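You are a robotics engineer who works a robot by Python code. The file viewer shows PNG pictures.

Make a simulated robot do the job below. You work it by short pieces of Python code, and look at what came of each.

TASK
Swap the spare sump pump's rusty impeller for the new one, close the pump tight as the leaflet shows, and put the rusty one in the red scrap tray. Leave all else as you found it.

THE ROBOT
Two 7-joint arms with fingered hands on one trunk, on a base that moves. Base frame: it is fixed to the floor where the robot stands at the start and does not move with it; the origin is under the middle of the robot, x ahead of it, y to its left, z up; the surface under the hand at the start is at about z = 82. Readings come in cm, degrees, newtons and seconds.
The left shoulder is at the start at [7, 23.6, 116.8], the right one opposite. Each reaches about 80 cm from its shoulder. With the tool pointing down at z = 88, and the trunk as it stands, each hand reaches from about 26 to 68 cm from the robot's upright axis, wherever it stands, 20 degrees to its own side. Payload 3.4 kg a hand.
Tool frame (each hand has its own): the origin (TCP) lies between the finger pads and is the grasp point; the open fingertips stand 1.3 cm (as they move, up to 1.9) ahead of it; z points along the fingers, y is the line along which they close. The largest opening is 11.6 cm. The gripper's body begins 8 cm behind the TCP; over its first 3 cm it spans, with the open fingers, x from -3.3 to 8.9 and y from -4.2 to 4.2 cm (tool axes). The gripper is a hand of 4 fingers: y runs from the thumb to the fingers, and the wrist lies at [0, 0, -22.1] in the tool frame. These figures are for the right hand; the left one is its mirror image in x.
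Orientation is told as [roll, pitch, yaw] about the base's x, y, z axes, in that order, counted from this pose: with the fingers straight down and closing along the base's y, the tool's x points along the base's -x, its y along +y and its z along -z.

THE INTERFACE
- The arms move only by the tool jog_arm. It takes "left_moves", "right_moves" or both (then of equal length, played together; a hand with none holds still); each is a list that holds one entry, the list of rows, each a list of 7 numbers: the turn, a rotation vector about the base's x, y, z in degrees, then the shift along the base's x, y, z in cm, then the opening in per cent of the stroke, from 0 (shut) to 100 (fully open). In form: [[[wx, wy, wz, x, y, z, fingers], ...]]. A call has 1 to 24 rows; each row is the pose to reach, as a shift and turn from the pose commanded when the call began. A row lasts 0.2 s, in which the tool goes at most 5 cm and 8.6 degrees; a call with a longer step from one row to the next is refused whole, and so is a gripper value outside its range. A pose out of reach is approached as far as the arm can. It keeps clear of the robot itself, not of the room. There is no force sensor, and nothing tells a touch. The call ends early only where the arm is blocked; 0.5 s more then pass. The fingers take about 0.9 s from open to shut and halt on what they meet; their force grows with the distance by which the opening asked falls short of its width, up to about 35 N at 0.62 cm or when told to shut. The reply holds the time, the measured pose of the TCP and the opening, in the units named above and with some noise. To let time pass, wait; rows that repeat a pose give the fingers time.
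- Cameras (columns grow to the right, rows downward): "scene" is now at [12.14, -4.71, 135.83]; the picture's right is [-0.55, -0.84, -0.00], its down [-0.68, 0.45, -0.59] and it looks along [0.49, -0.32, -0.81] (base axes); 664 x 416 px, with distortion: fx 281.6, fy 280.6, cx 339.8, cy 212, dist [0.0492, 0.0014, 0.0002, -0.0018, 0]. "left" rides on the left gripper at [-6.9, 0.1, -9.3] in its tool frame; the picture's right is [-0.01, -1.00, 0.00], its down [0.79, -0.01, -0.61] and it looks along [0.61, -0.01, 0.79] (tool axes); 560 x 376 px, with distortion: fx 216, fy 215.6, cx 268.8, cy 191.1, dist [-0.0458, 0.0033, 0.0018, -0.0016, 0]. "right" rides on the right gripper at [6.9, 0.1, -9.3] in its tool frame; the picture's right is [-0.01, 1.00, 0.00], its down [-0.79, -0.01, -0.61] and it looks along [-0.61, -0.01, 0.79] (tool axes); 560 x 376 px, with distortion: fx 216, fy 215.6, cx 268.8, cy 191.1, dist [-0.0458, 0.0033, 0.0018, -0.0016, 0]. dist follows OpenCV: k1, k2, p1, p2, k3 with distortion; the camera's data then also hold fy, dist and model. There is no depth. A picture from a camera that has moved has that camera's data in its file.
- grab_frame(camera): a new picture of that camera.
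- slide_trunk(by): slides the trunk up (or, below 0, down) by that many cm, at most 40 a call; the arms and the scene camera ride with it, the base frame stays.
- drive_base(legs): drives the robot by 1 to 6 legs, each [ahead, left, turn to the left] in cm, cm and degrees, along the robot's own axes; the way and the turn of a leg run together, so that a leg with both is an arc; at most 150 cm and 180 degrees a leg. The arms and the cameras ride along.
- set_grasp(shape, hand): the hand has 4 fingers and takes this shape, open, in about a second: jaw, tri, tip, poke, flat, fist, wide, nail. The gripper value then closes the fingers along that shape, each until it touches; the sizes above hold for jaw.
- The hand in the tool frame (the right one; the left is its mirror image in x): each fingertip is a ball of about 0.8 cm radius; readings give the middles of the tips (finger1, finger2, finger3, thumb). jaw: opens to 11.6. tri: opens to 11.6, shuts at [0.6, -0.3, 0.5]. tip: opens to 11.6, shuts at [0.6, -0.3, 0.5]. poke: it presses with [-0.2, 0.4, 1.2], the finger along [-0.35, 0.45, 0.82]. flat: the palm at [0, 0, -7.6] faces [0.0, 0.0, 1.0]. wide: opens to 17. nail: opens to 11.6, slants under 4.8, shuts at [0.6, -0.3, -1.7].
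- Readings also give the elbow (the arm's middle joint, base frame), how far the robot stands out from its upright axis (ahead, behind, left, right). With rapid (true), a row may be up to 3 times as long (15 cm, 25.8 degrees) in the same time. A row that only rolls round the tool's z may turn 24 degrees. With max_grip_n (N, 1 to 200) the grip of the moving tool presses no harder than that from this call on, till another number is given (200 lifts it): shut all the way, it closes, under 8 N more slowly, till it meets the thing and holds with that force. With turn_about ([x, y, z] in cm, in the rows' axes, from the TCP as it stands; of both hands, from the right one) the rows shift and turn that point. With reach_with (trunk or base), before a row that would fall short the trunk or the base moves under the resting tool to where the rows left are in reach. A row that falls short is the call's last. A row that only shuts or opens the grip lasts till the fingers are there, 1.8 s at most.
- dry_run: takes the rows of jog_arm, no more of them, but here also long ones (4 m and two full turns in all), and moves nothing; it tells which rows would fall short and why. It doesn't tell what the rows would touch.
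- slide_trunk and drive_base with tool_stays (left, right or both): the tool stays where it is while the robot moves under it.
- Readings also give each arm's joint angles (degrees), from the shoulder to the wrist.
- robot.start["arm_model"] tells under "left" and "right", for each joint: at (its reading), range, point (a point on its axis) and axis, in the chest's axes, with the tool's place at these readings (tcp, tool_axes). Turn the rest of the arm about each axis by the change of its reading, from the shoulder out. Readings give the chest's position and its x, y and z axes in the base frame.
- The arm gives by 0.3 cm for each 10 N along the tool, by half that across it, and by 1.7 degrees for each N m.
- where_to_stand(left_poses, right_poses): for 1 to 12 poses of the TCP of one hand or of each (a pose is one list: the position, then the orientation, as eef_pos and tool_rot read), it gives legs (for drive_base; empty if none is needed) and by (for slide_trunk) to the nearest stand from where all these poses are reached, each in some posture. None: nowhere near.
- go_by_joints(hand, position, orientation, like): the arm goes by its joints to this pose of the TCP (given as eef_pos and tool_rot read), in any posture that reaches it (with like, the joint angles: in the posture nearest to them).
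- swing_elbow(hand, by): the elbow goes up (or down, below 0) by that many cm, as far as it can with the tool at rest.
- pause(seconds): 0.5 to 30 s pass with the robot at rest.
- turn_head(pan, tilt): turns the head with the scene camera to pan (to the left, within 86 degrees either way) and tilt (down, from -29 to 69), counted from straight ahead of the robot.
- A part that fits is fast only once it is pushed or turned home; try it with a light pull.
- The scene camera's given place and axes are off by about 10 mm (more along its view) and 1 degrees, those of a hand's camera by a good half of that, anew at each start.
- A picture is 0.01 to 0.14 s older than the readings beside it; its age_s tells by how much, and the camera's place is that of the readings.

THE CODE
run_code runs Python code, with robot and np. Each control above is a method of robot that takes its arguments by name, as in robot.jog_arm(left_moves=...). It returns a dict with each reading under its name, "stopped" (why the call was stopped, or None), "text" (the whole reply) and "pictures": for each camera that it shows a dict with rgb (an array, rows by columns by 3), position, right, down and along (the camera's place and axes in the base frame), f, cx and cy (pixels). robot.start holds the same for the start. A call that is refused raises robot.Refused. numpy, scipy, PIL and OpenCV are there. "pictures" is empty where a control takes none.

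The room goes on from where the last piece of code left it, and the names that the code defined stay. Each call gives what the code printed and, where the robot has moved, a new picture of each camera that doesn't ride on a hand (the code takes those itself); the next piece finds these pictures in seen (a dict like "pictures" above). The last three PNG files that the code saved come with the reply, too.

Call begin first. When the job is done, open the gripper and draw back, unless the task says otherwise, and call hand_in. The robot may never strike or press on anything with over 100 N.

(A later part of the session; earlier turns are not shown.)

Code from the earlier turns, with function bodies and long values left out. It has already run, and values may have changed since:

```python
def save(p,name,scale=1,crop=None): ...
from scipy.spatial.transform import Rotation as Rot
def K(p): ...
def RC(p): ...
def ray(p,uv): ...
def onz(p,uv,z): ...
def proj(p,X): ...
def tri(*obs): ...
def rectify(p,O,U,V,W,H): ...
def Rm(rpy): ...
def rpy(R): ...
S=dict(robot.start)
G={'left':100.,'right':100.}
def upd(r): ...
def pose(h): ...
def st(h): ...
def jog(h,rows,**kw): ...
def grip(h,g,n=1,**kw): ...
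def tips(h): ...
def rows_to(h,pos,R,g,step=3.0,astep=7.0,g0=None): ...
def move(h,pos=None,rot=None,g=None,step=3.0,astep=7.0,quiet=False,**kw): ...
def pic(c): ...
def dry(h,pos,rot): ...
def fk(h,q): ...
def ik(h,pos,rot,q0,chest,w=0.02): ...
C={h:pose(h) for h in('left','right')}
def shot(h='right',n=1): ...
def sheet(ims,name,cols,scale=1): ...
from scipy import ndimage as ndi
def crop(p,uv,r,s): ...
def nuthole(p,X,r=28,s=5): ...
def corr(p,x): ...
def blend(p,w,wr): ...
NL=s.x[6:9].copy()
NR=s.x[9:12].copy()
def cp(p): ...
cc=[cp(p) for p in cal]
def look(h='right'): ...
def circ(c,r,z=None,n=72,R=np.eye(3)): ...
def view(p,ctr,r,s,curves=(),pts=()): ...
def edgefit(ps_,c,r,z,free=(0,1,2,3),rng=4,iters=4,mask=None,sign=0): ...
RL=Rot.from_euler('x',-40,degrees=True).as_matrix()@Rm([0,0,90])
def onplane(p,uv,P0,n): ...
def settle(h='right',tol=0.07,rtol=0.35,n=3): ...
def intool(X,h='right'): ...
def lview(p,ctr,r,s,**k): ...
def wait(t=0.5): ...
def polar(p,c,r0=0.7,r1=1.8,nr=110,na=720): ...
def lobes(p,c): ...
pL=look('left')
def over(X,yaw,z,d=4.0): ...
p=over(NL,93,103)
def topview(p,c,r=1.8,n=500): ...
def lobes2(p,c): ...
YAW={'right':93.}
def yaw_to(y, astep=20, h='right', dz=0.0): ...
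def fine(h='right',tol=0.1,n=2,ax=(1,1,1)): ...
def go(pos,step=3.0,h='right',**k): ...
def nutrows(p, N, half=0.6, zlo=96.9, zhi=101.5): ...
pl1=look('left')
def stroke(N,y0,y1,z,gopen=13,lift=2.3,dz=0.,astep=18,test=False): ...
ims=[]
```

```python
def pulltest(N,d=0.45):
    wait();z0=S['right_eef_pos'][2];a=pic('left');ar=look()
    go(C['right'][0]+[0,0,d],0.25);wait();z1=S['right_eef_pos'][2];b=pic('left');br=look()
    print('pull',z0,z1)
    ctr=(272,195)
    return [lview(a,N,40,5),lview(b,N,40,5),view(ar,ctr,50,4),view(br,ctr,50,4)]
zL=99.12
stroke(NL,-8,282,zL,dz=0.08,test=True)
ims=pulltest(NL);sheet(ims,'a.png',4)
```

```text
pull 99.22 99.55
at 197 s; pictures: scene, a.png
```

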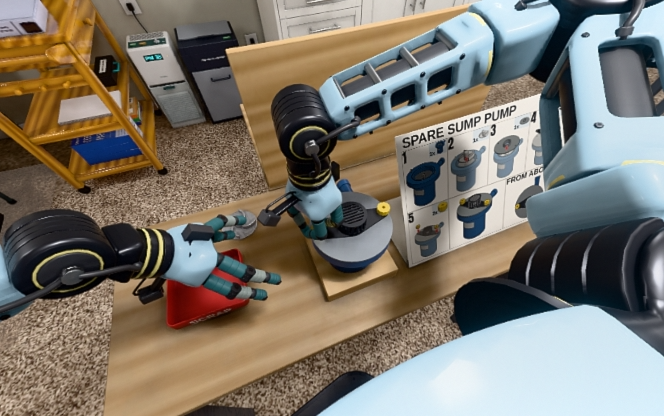

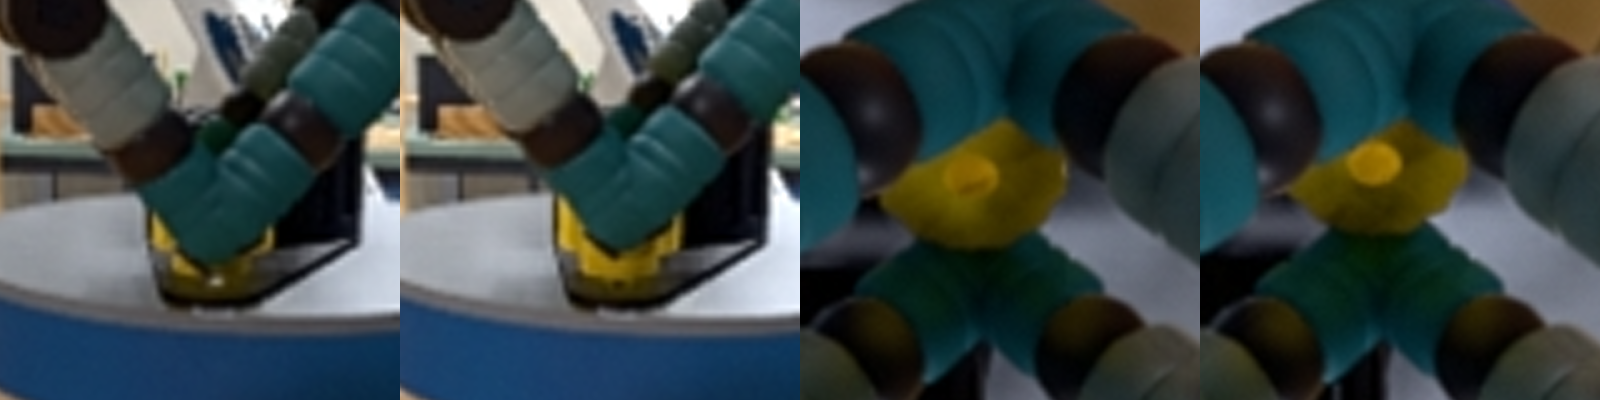

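```python
def ybottom(p):
    f=np.asarray(p['rgb'])[150:240,255:285].astype(float)
    y=((np.minimum(f[...,0],f[...,1]*1.15)-f[...,2])/(f[...,:2].max(2)+8)>0.5)&(f[...,0]>0.8*f[...,1])&(f[...,0]>30)
    lab,n=ndi.label(y)
    if n==0: return np.nan
    k=np.argmax(ndi.sum(y,lab,range(1,n+1)))+1;m=lab==k
    cols=[np.where(m[:,c])[0].max() for c in range(m.shape[1]) if m[:,c].any()]
    return 150+float(np.mean(cols))
def pulltest(N,d=0.5):
    wait();z0=S['right_eef_pos'][2];a=pic('left');ar=look()
    go(C['right'][0]+[0,0,d],0.25);wait();z1=S['right_eef_pos'][2];b=pic('left');br=look()
    sh=ybottom(ar)-ybottom(br);print('pull',z0,z1,'slip px',round(sh,1))
    ctr=(272,195)
    return sh,[lview(a,N,40,5),lview(b,N,40,5),view(ar,ctr,50,4),view(br,ctr,50,4)]
def release(N,gopen=13):
    grip('right',gopen);go(C['right'][0]+[0,0,2.2],1.2);pl=look('left');print('height',nutrows(pl,N)[0]);return pl
allims=[];nstrokeL=5
for k in range(4):
    release(NL);zL+=0.08
    stroke(NL,-8,282,zL,dz=0.08,test=True);nstrokeL+=1
    sh,ims=pulltest(NL);allims+=ims
    if not sh>2: break
sheet(allims,'a.png',4);print(nstrokeL)
```

```text
height 99.2
pull 99.24 99.7 slip px 0.3
6
at 216 s; pictures: scene, a.png
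```

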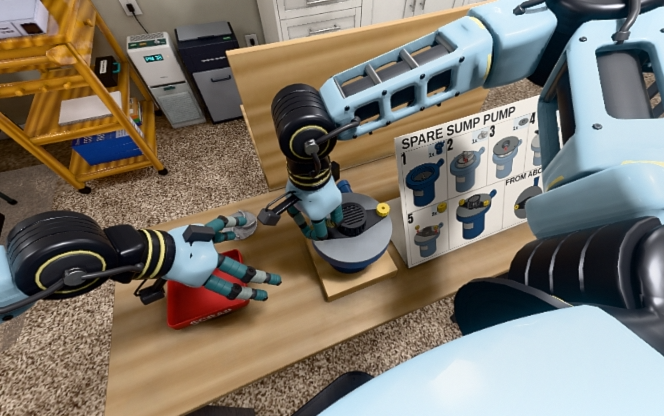

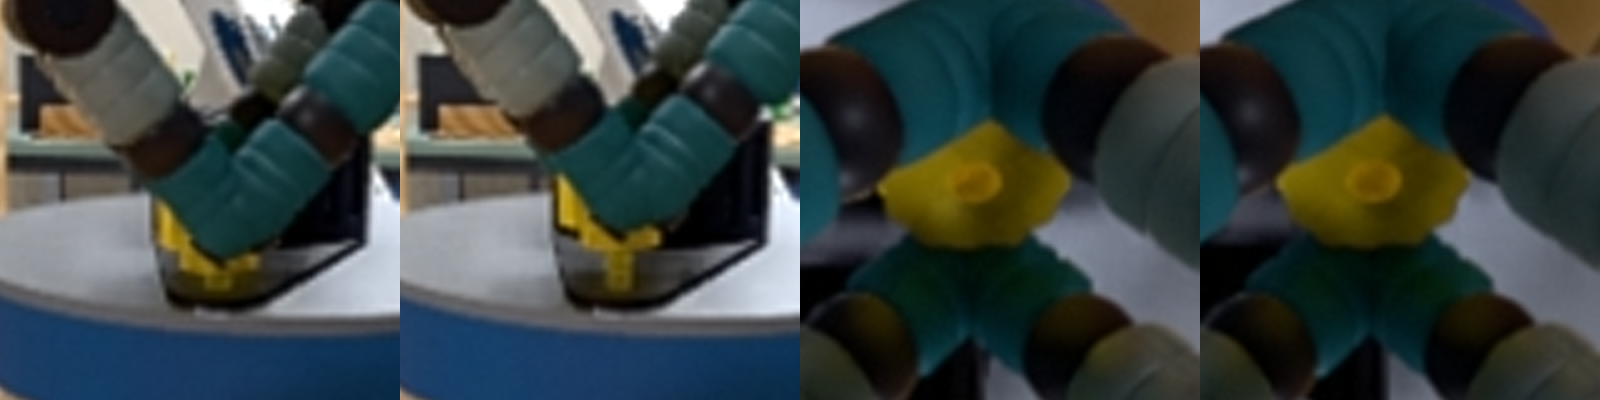

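```python
go(C['right'][0]+[0,0,1.5],0.4);pl=look('left');p=look()
ims=[lview(pl,NL,50,6),view(p,(272,195),50,6)]
plStudL=pl
go(C['right'][0]+[0,0,3],1)
move('left',[40,20,106],RL)
sheet(ims,'a.png',2)
# table height by photo-consistency
def tablez(views,ctr,size=8,zs=np.arange(81,84,0.1)):
    out=[]
    for z in zs:
        I=[]
        for p in views:
            g=rectify(p,np.array([ctr[0]+size/2,ctr[1]+size/2,z]),np.array([0,-size,0]),np.array([-size,0,0]),80,80).astype(float).mean(2)
            g=ndi.gaussian_filter(g,1)-ndi.gaussian_filter(g,8);I.append(g/g.std())
        out.append(np.mean([(I[a]*I[b]).mean() for a in range(len(I)) for b in range(a)]))
    return zs[np.argmax(out)].round(2),np.round(max(out),2)
mos=[rectify(cc[i],np.array([75,30,82.]),np.array([0,-70,0]),np.array([-55,0,0]),630,495) for i in (0,1,2,3,4,5)]
sheet(mos,'b.png',3)
```

```text
left pos [40.26, 19.74, 105.91] rot [0.0, 40.0, 89.8] gap 11.58 j [91.8, 80.7, -92.6, 118.1, -56.2, 66.4, 29.7]
at 222 s; pictures: scene, a.png, b.png
```

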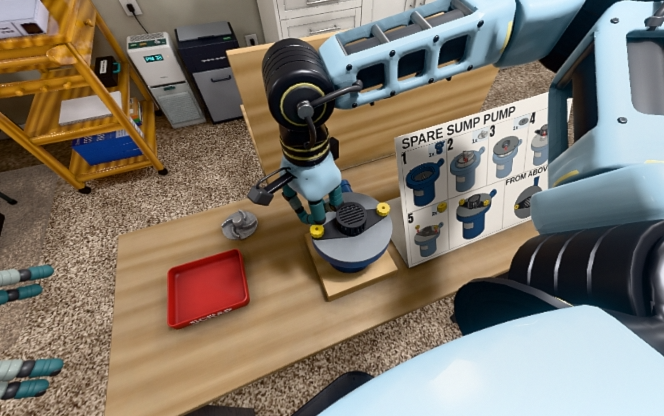

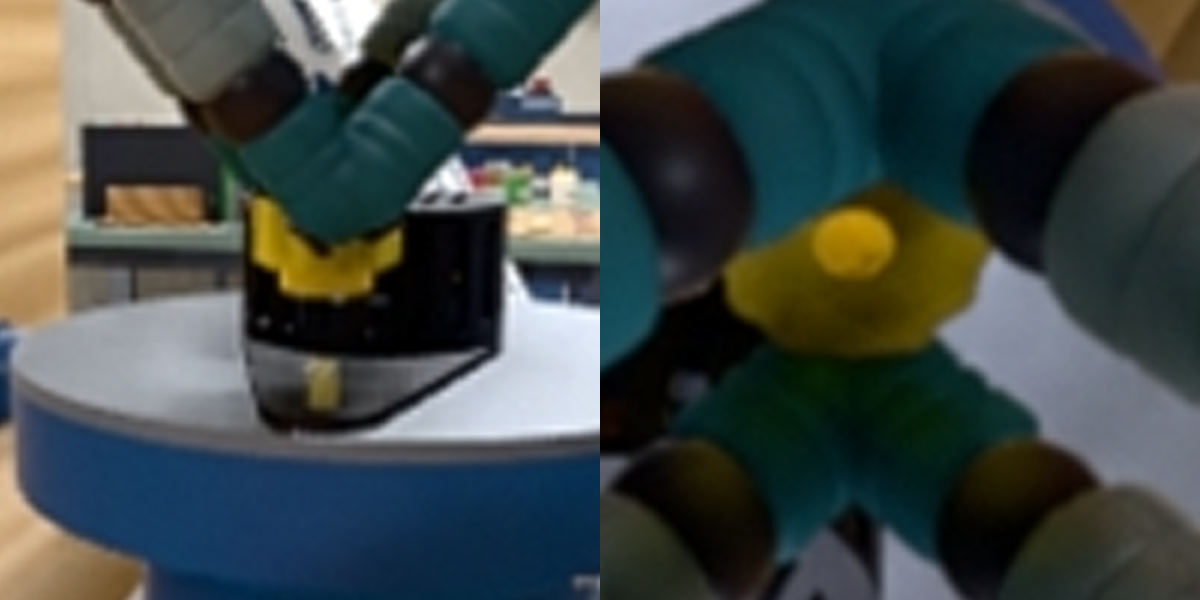

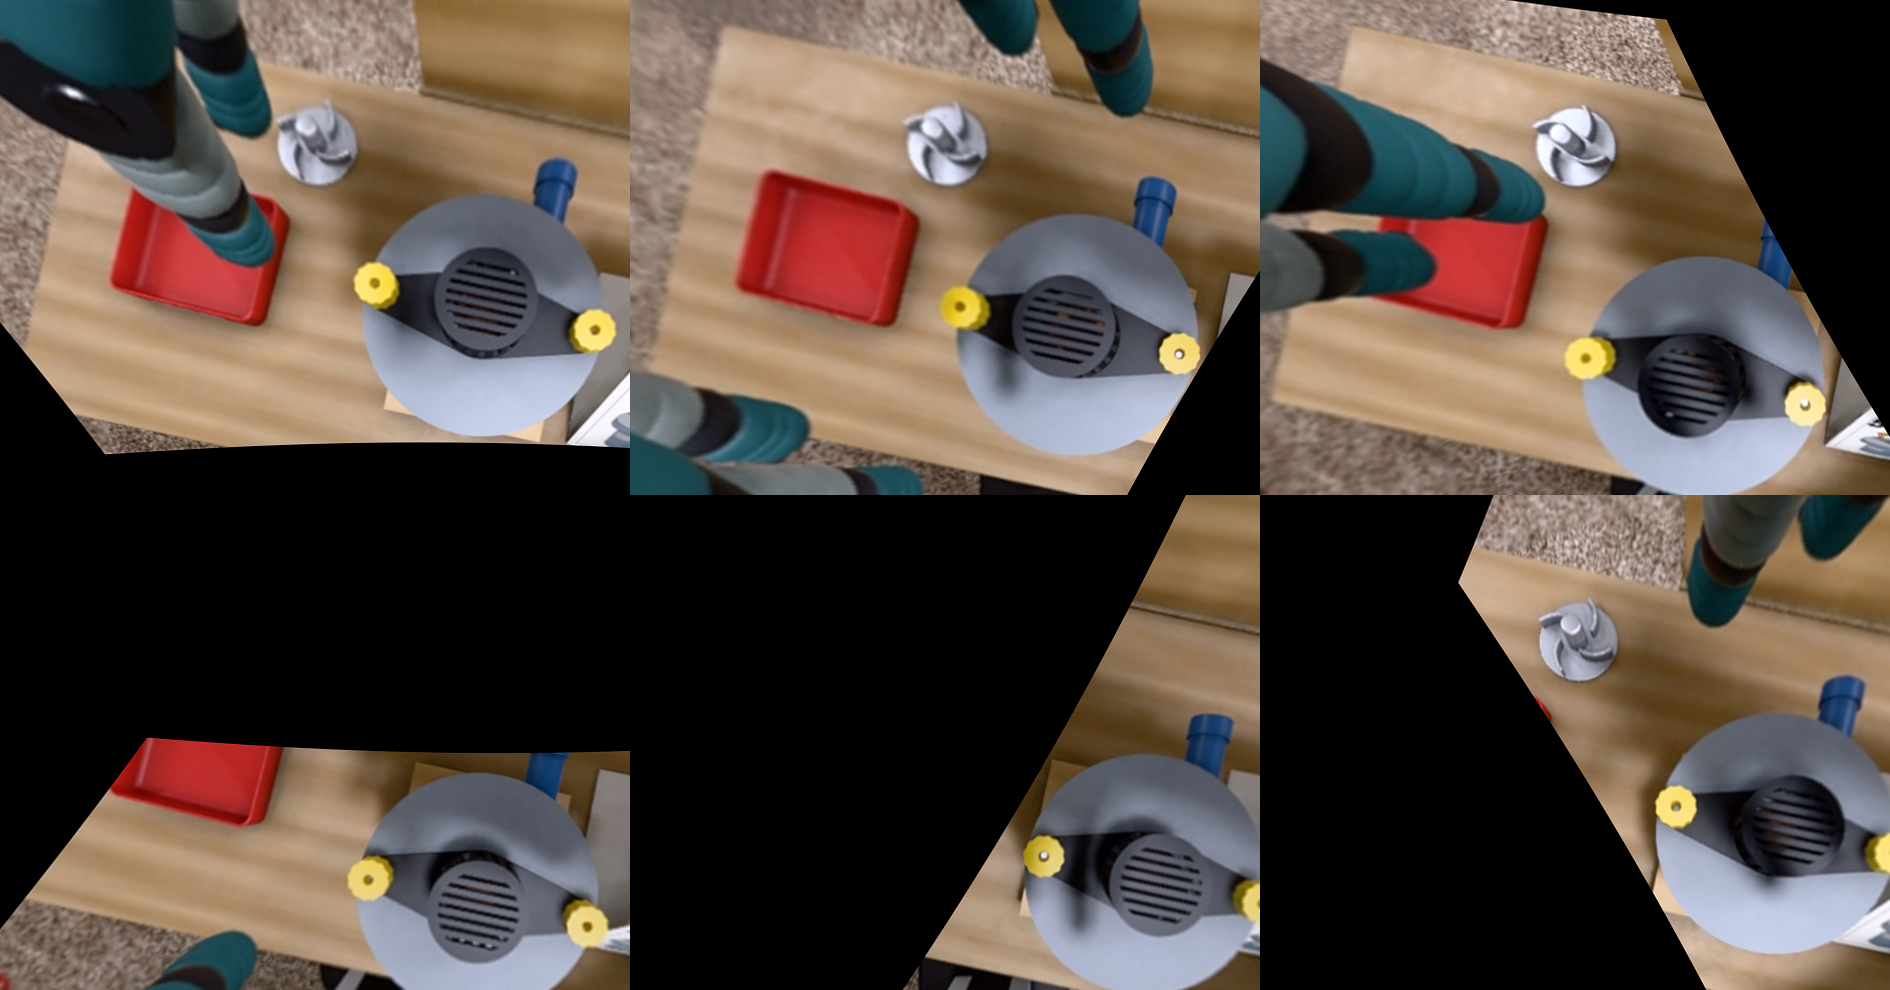

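```python
p=look();pl=look('left');psn=pic('scene');st('right');print(tips('right'))
sheet([view(p,(272,170),100,3),lview(pl,NL,30,10),view(psn,(316,228),30,10)],'a.png',3)
```

```text
right pos [37.04, -16.34, 104.29] rot [-0.2, 0.0, -78.2] gap 0.01 j [117.5, 52.8, -112.4, 127.3, -76.9, 80.4, -121.5]
[[ 1.95  0.53  0.37]
 [-1.86  0.23  0.34]
 [-1.89 -0.3   0.42]
 [ 1.89  0.01 -0.01]]
at 223 s; pictures: scene, a.png
```

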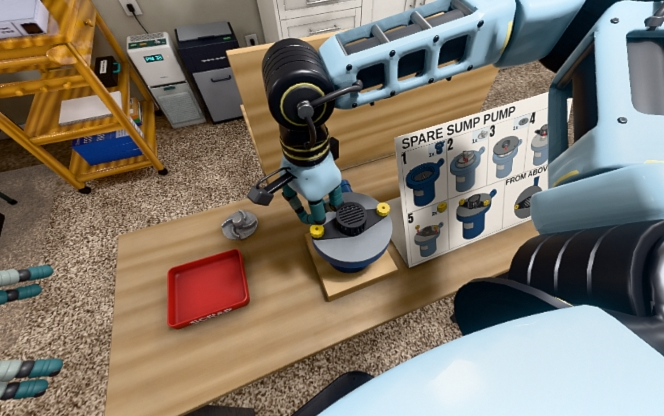

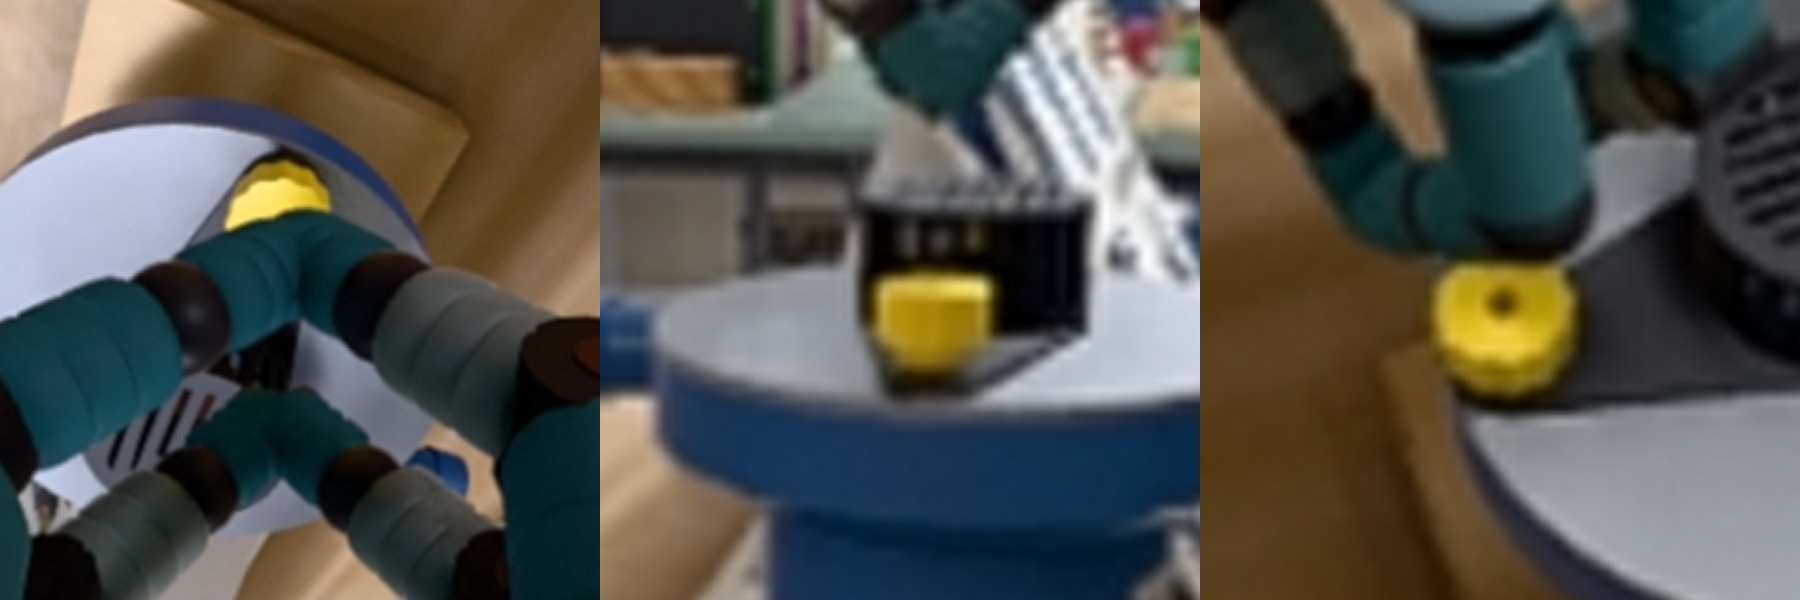

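```python
grip('right',32);YAW['right']=282.
move('left',[38,-4,100],RL,quiet=True)
go([NL[0],NL[1],103.5]);p1=look();yaw_to(170);p2=look();yaw_to(78);p3=look()
x=edgefit([p1,p2,p3],NL,1.23,99.2,free=(0,1,2),rng=5);print(x)
pl=look('left');print(nutrows(pl,NL))
c=x[0][:3]
sheet([view(q,c,40,6,[circ(c,1.23)]) for q in(p1,p2,p3)]+[lview(pl,NL,40,6)],'a.png',4)
```

```text
(array([ 36.93, -16.31,  99.18,   1.23]), 242, 0.03134834279994991)
(np.float64(99.34), np.float64(97.0))
at 233 s; pictures: scene, a.png
```

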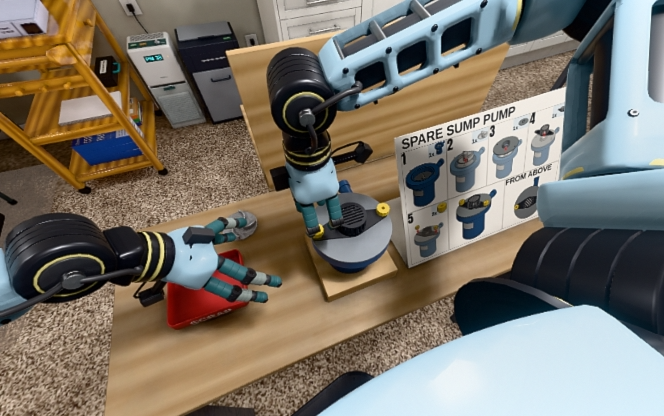

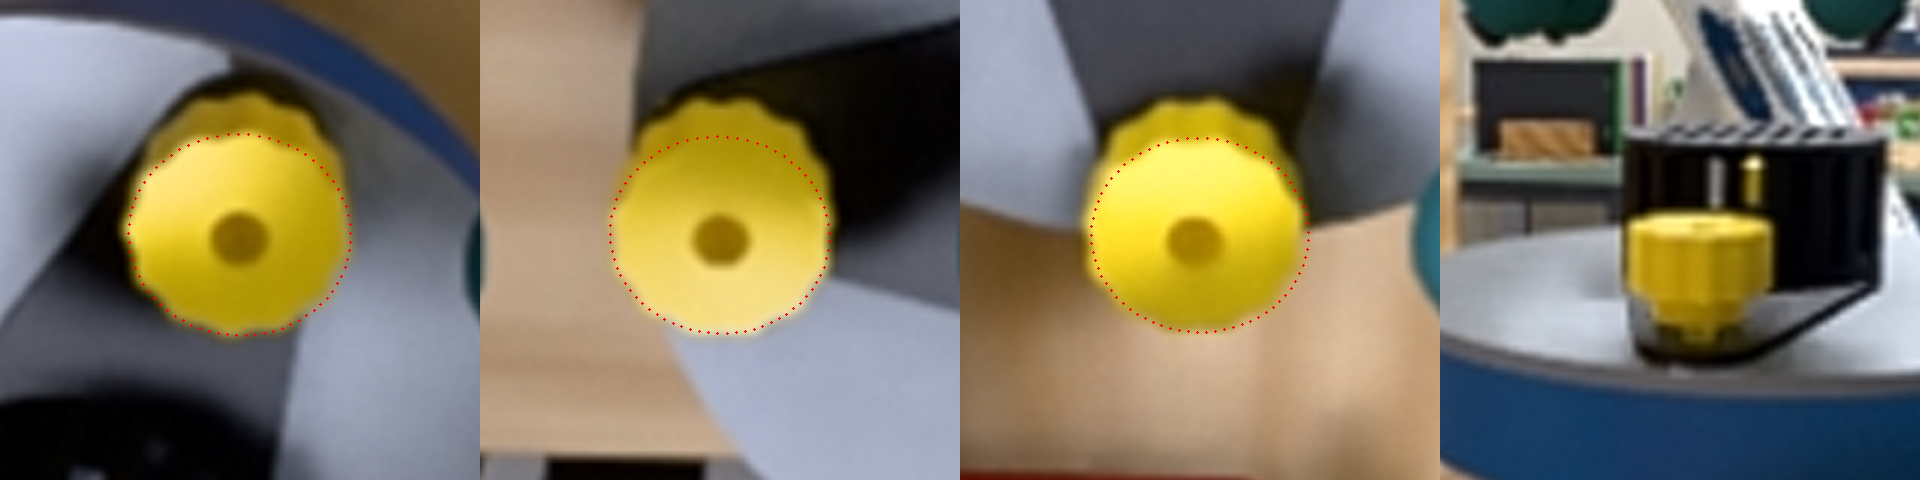

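```python
def tcp_for(X,yaw,z,off=1.9):
    R=Rm([0,0,yaw]);return np.array([X[0],X[1],z])-R[:,0]*off
cN=np.array([36.97,-16.37,99.25])
go(tcp_for(cN,78,101.5));fine();go(tcp_for(cN,78,99.1),0.8);fine();st('right')
def nut_in_tool(p,ztop,guess):
    x,n,e=edgefit([p],guess,1.23,ztop,free=(0,1),rng=5)
    return x[:3],p['tR'].T@(x[:3]-p['tp'])
p=look();c,ct=nut_in_tool(p,99.25,cN);print(c,ct)
sheet([view(p,cN,80,4,[circ(c,1.23)]),lview(pic('left'),NL,40,8)],'a.png',2)
```

```text
right pos [37.42, -14.43, 99.11] rot [0.0, -0.2, 77.7] gap 3.68 j [121.4, 42.7, -126.7, 126.1, -79.1, 65.7, 86.0]
[ 37.08 -16.38  99.25] [ 1.98 -0.08 -0.16]
at 239 s; pictures: scene, a.png
```

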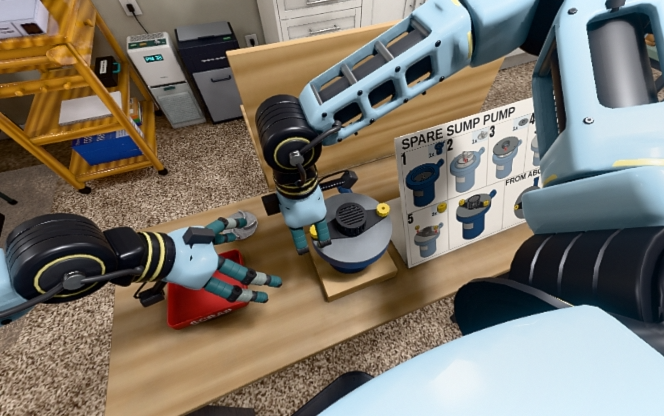

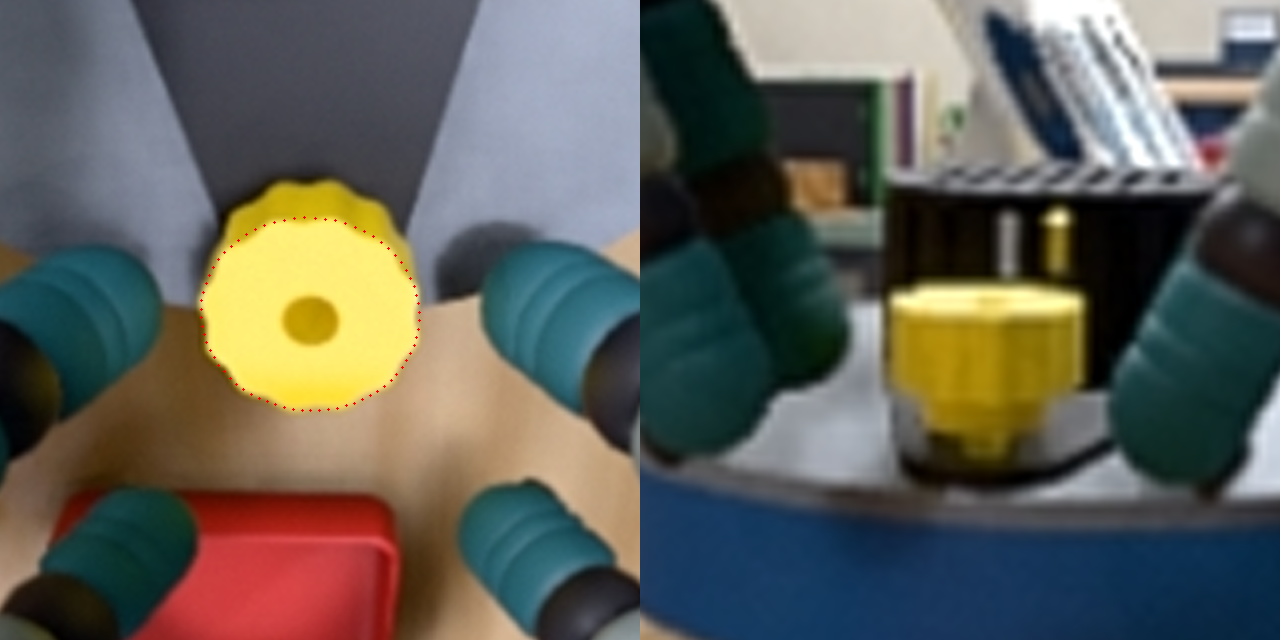

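```python
def tmove(d,step=0.5,h='right'): return go(C[h][0]+C[h][1]@np.array(d,float),step,h=h)
tmove([0.07,-0.1,0]);grip('right',0,max_grip_n=12);wait();print(tips('right'),S['right_finger_gap'])
ims=[];ctr=(272,160)
p=look();ims+=[view(p,ctr,70,3),lview(pic('left'),NL,42,5)]
go(C['right'][0]+[0,0,0.7],0.25);p=look();ims+=[view(p,ctr,70,3),lview(pic('left'),NL,42,5)];st('right')
wait(2);p=look();ims+=[view(p,ctr,70,3),lview(pic('left'),NL,42,5)]
sheet(ims,'a.png',2)
```

```text
[[ 1.89  1.85  0.37]
 [-1.92  0.51  0.28]
 [-1.88 -0.53  0.27]
 [ 1.97 -1.61  0.34]] 1.44
right pos [37.43, -14.46, 99.72] rot [0.2, 0.3, 77.8] gap 1.41 j [122.0, 42.9, -126.1, 125.7, -77.8, 67.0, 85.1]
at 247 s; pictures: scene, a.png
```

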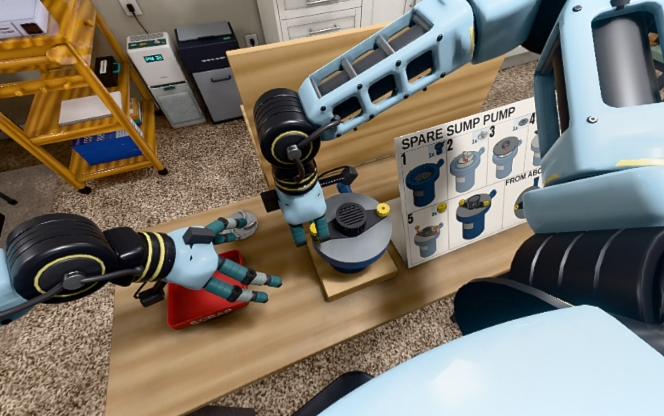

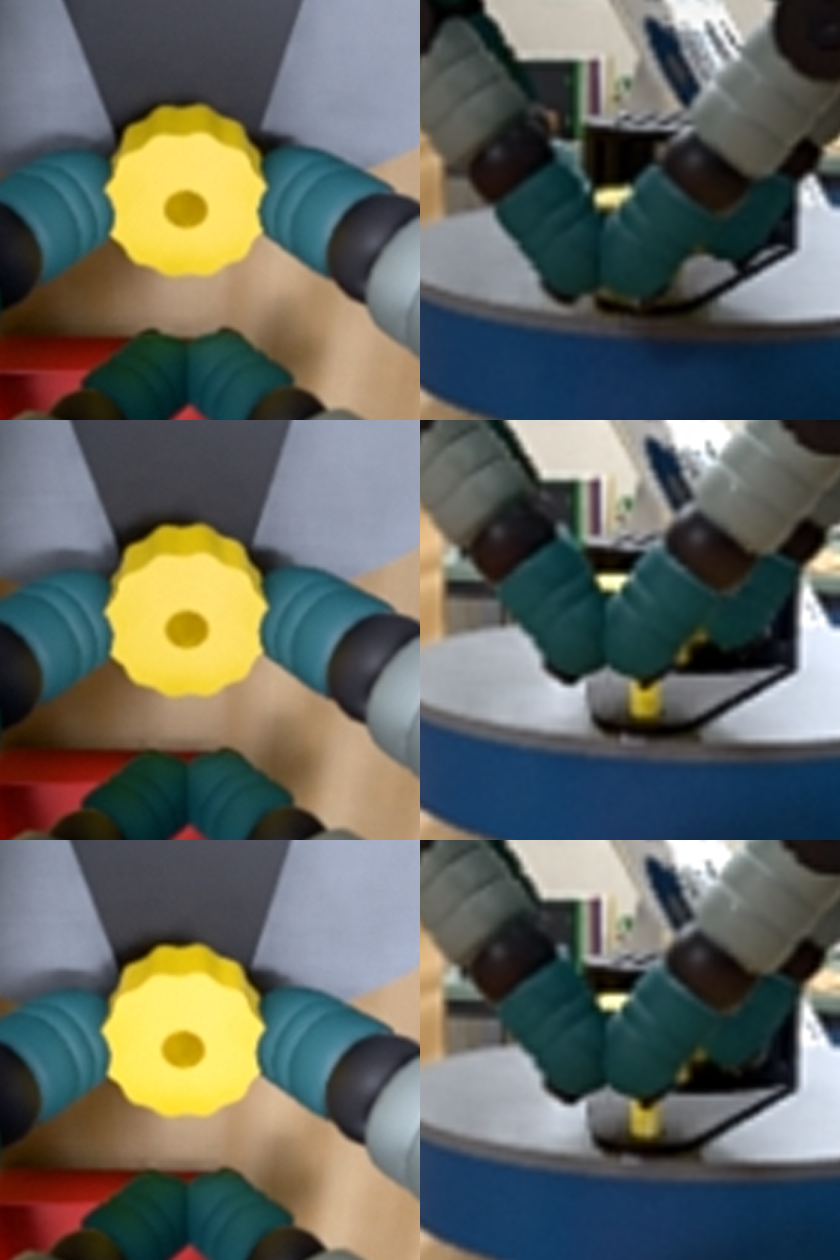

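```python
go(C['right'][0]+[0,0,2.5],0.8)
move('left',[40,20,106],RL,quiet=True)
print(tablez([cc[0],cc[1],cc[3]],(34,5),9),tablez([cc[0],cc[2],cc[3]],(34,12),7),tablez([cc[0],cc[1],cc[5]],(58,-16),9))
print('impeller',edgefit([cc[0],cc[1],cc[2],cc[5],cc[10]],(58.3,-5.2),4.2,82.4,rng=4))
SP1=np.array([45,-7.0])
go(tcp_for(SP1,78,102),2);pa=look()
go(tcp_for(SP1,78,92),2);pb=look()
save(pa,'a.png',2);save(pb,'b.png',2);st('right')
```

```text
(np.float64(82.4), np.float64(0.94)) (np.float64(82.1), np.float64(0.97)) (np.float64(81.4), np.float64(0.63))
impeller (array([58.3 , -5.59, 82.68,  4.25]), 417, 0.050033865399331745)
right pos [45.22, -5.12, 91.9] rot [0.2, 0.4, 77.8] gap 1.4 j [104.8, 17.0, -123.6, 94.8, -76.5, 60.8, 82.2]
at 256 s; pictures: scene, a.png, b.png
```

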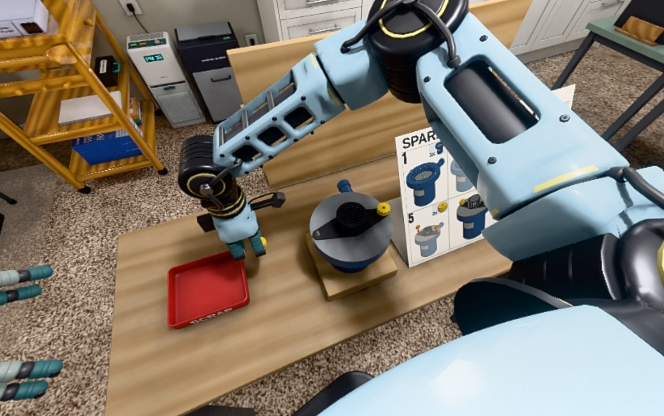

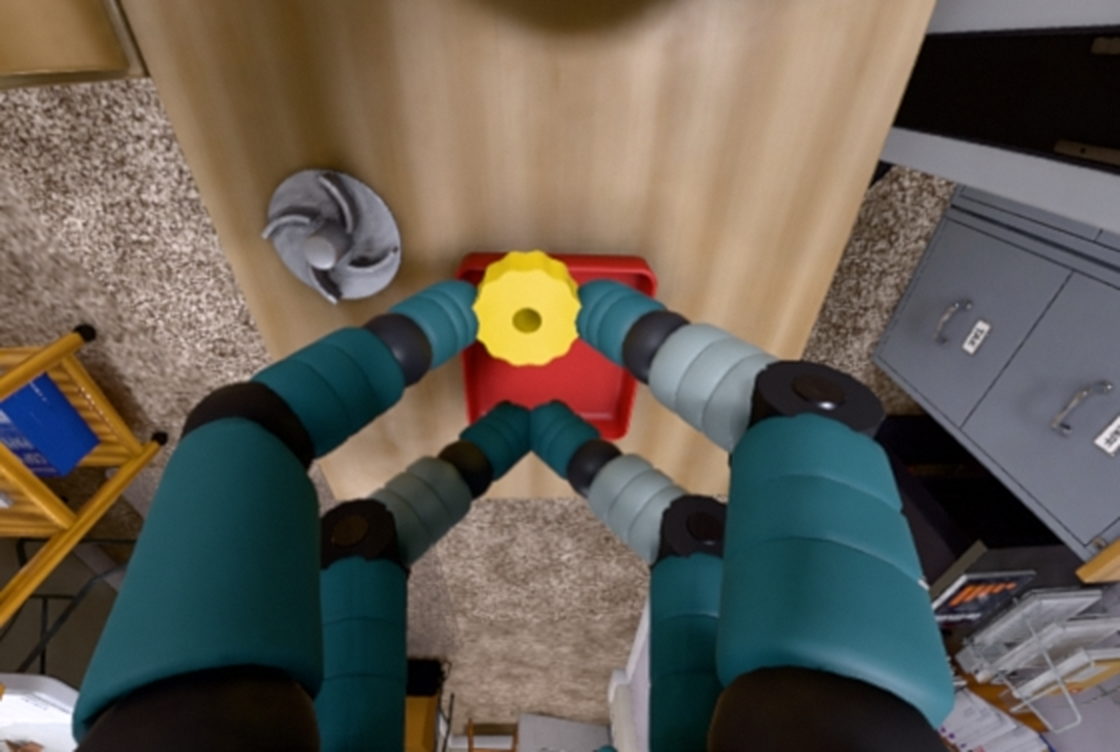

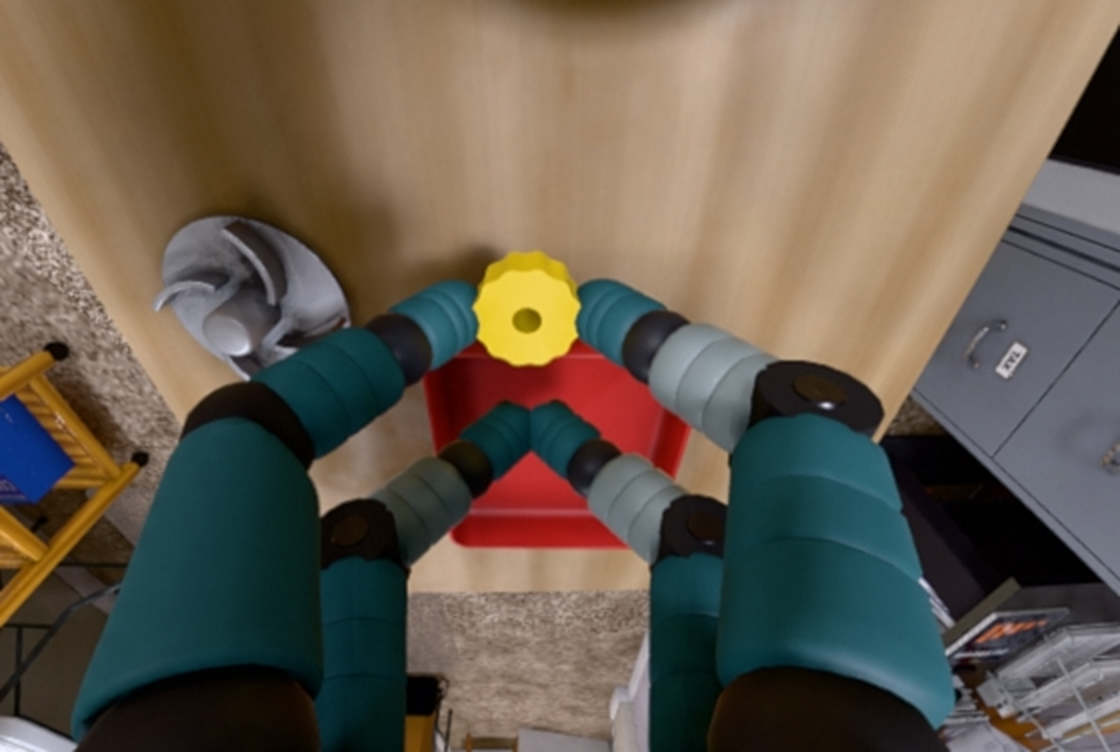

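```python
move('right',tcp_for(SP1,168,92),[0,0,168]);YAW['right']=168.
pc_=look()
go(tcp_for(SP1,168,86),1.5);pd=look()
print(tablez([pa,pb,cc[3]],(35,-6),7),tablez([pa,pb,cc[0],cc[1]],(47,-9),6),tablez([pb,pc_,pd],(48,-8),4),tablez([pa,pc_,cc[0]],(50,-10),5))
# table edges: front edge seen from several heights
ms=[rectify(q,np.array([56,8,82.]),np.array([0,-28,0]),np.array([-35,0,0]),448,560) for q in (pa,pb,pc_,cc[3])]
sheet(ms,'a.png',4);save(pd,'b.png',2)
```

```text
right pos [43.1, -6.57, 92.14] rot [0.3, 0.1, 167.8] gap 1.4 j [103.6, 22.7, -121.2, 102.6, -82.5, 62.6, -3.1]
(np.float64(83.9), np.float64(0.78)) (np.float64(81.4), np.float64(0.21)) (np.float64(81.9), np.float64(0.18)) (np.float64(83.1), np.float64(0.3))
at 262 s; pictures: scene, a.png, b.png
```

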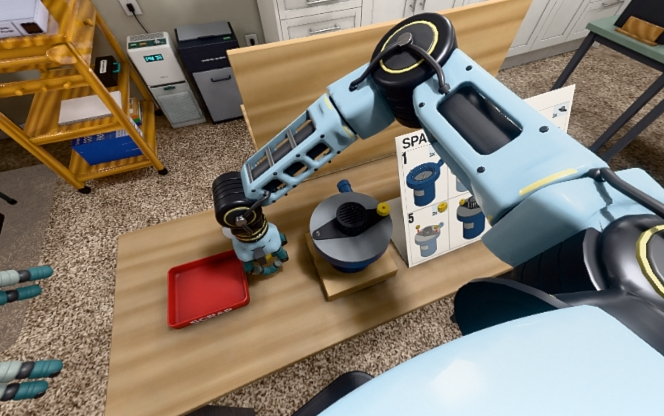

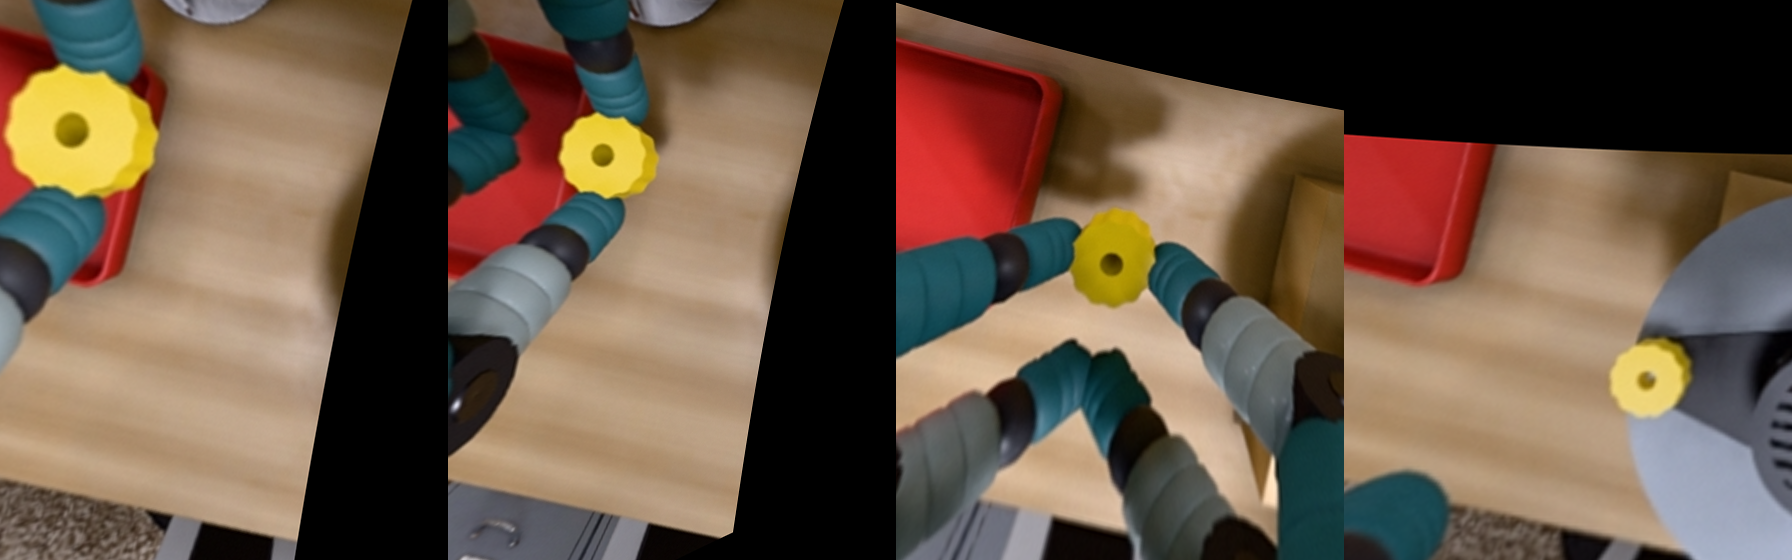

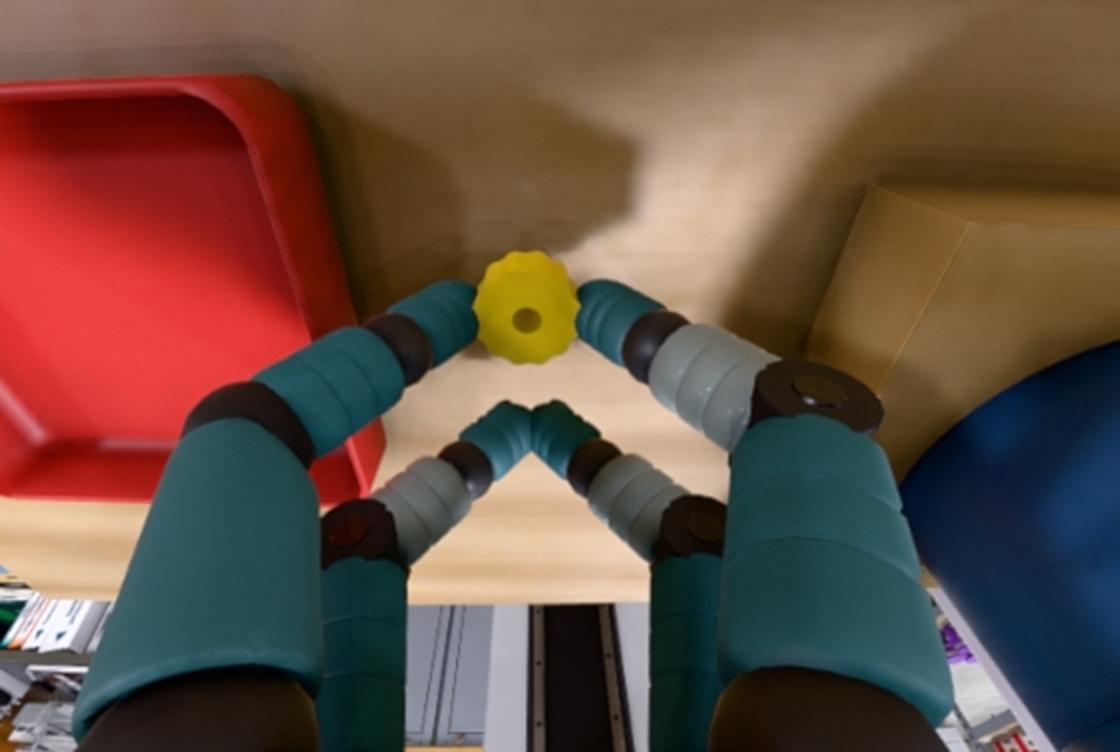

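```python
nT=np.array([np.cos(np.radians(-12.1)),np.sin(np.radians(-12.1)),0]);tT=np.array([-nT[1],nT[0],0])
def edge_off(p,z,yc):
    O=np.array([25.3,-4.0,z])+tT*yc
    im=rectify(p,O+nT*3-tT*0.7,tT*1.4,-nT*6,10,601).astype(float).mean(1)
    y=im[:,0]-im[:,2];g=-np.gradient(ndi.gaussian_filter1d(y,8));k=g.argmax();return 3-k*0.01
for z in [81.6,82,82.4,82.8]:
    print(z,[round(edge_off(q,z,0),2) for q in (pa,pb,pc_,pd,cc[3],cc[1],cc[7])])
u=proj(pc_,[56-176/16,8-399/16,82])[0]
print(tri((pd,(875/2,185/2)),(pc_,u)))
```

```text
81.6 [np.float64(-2.04), np.float64(-2.28), np.float64(-2.68), np.float64(-2.81), np.float64(-2.24), np.float64(-2.09), np.float64(-2.3)]
82 [np.float64(-1.75), np.float64(-1.83), np.float64(-2.34), np.float64(-2.19), np.float64(-2.0), np.float64(-1.94), np.float64(-1.98)]
82.4 [np.float64(-1.45), np.float64(-1.37), np.float64(-1.76), np.float64(-1.34), np.float64(-1.74), np.float64(-1.79), np.float64(-1.71)]
82.8 [np.float64(-1.16), np.float64(-0.92), np.float64(-1.19), np.float64(-0.5), np.float64(-1.5), np.float64(-1.65), np.float64(-1.42)]
(array([ 45.27, -16.46,  83.05]), [0.02, 0.02])
at 262 s; pictures: none, as the robot has not moved
```

```python
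ZT=82.3
go(tcp_for(SP1,168,84.4),0.6);fine()
ims=[]
for z in [84.1,83.9,83.7]:
    go(tcp_for(SP1,168,z),0.2);p=look();print(z,S['right_eef_pos'],tips('right')[[0,3]].ravel());ims.append(view(p,(266,160),45,5))
sheet(ims,'a.png',3)
```

```text
84.1 [43.23, -6.49, 83.99] [ 1.86  1.77  0.43  1.97 -1.61  0.34]
83.9 [43.23, -6.58, 83.93] [ 1.86  1.77  0.43  1.97 -1.61  0.34]
83.7 [43.24, -6.38, 83.73] [ 1.86  1.77  0.43  1.97 -1.61  0.34]
at 268 s; pictures: scene, a.png
```

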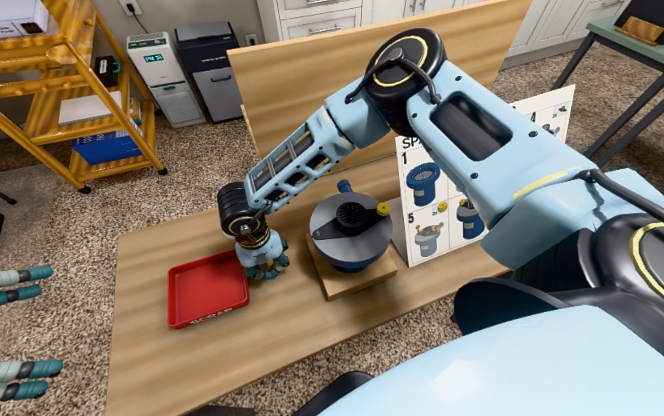

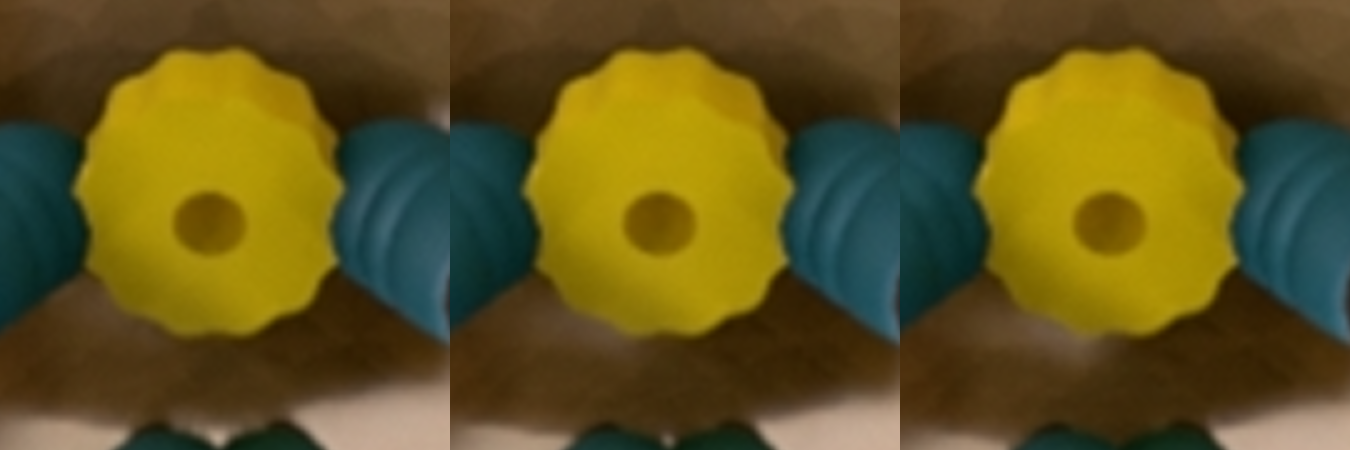

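```python
def down_until(zmin,step=0.15,h='right',verbose=True):
    t0=tips(h).copy()
    while C[h][0][2]-step>=zmin-1e-6:
        go(C[h][0]-[0,0,step],0.3,h=h);wait();t=tips(h)
        if verbose: print(round(C[h][0][2],2),S[h+'_eef_pos'],S[h+'_tool_rot'],'changed' if np.abs(t-t0).max()>0.015 else '')
        if np.abs(t-t0).max()>0.015: return True
    return False
print(down_until(83.2));p=look();print(tips('right'))
sheet([view(p,(266,160),45,5)],'a.png',1)
```

```text
83.55 [43.23, -6.43, 83.74] [0.0, 0.1, 168.3] 
83.4 [43.27, -6.47, 83.55] [0.0, 0.1, 168.3] 
83.25 [43.14, -6.56, 83.42] [-0.2, 0.3, 168.2] 
False
[[ 1.86  1.77  0.43]
 [-1.92  0.51  0.28]
 [-1.88 -0.53  0.27]
 [ 1.97 -1.61  0.34]]
at 272 s; pictures: scene, a.png
```

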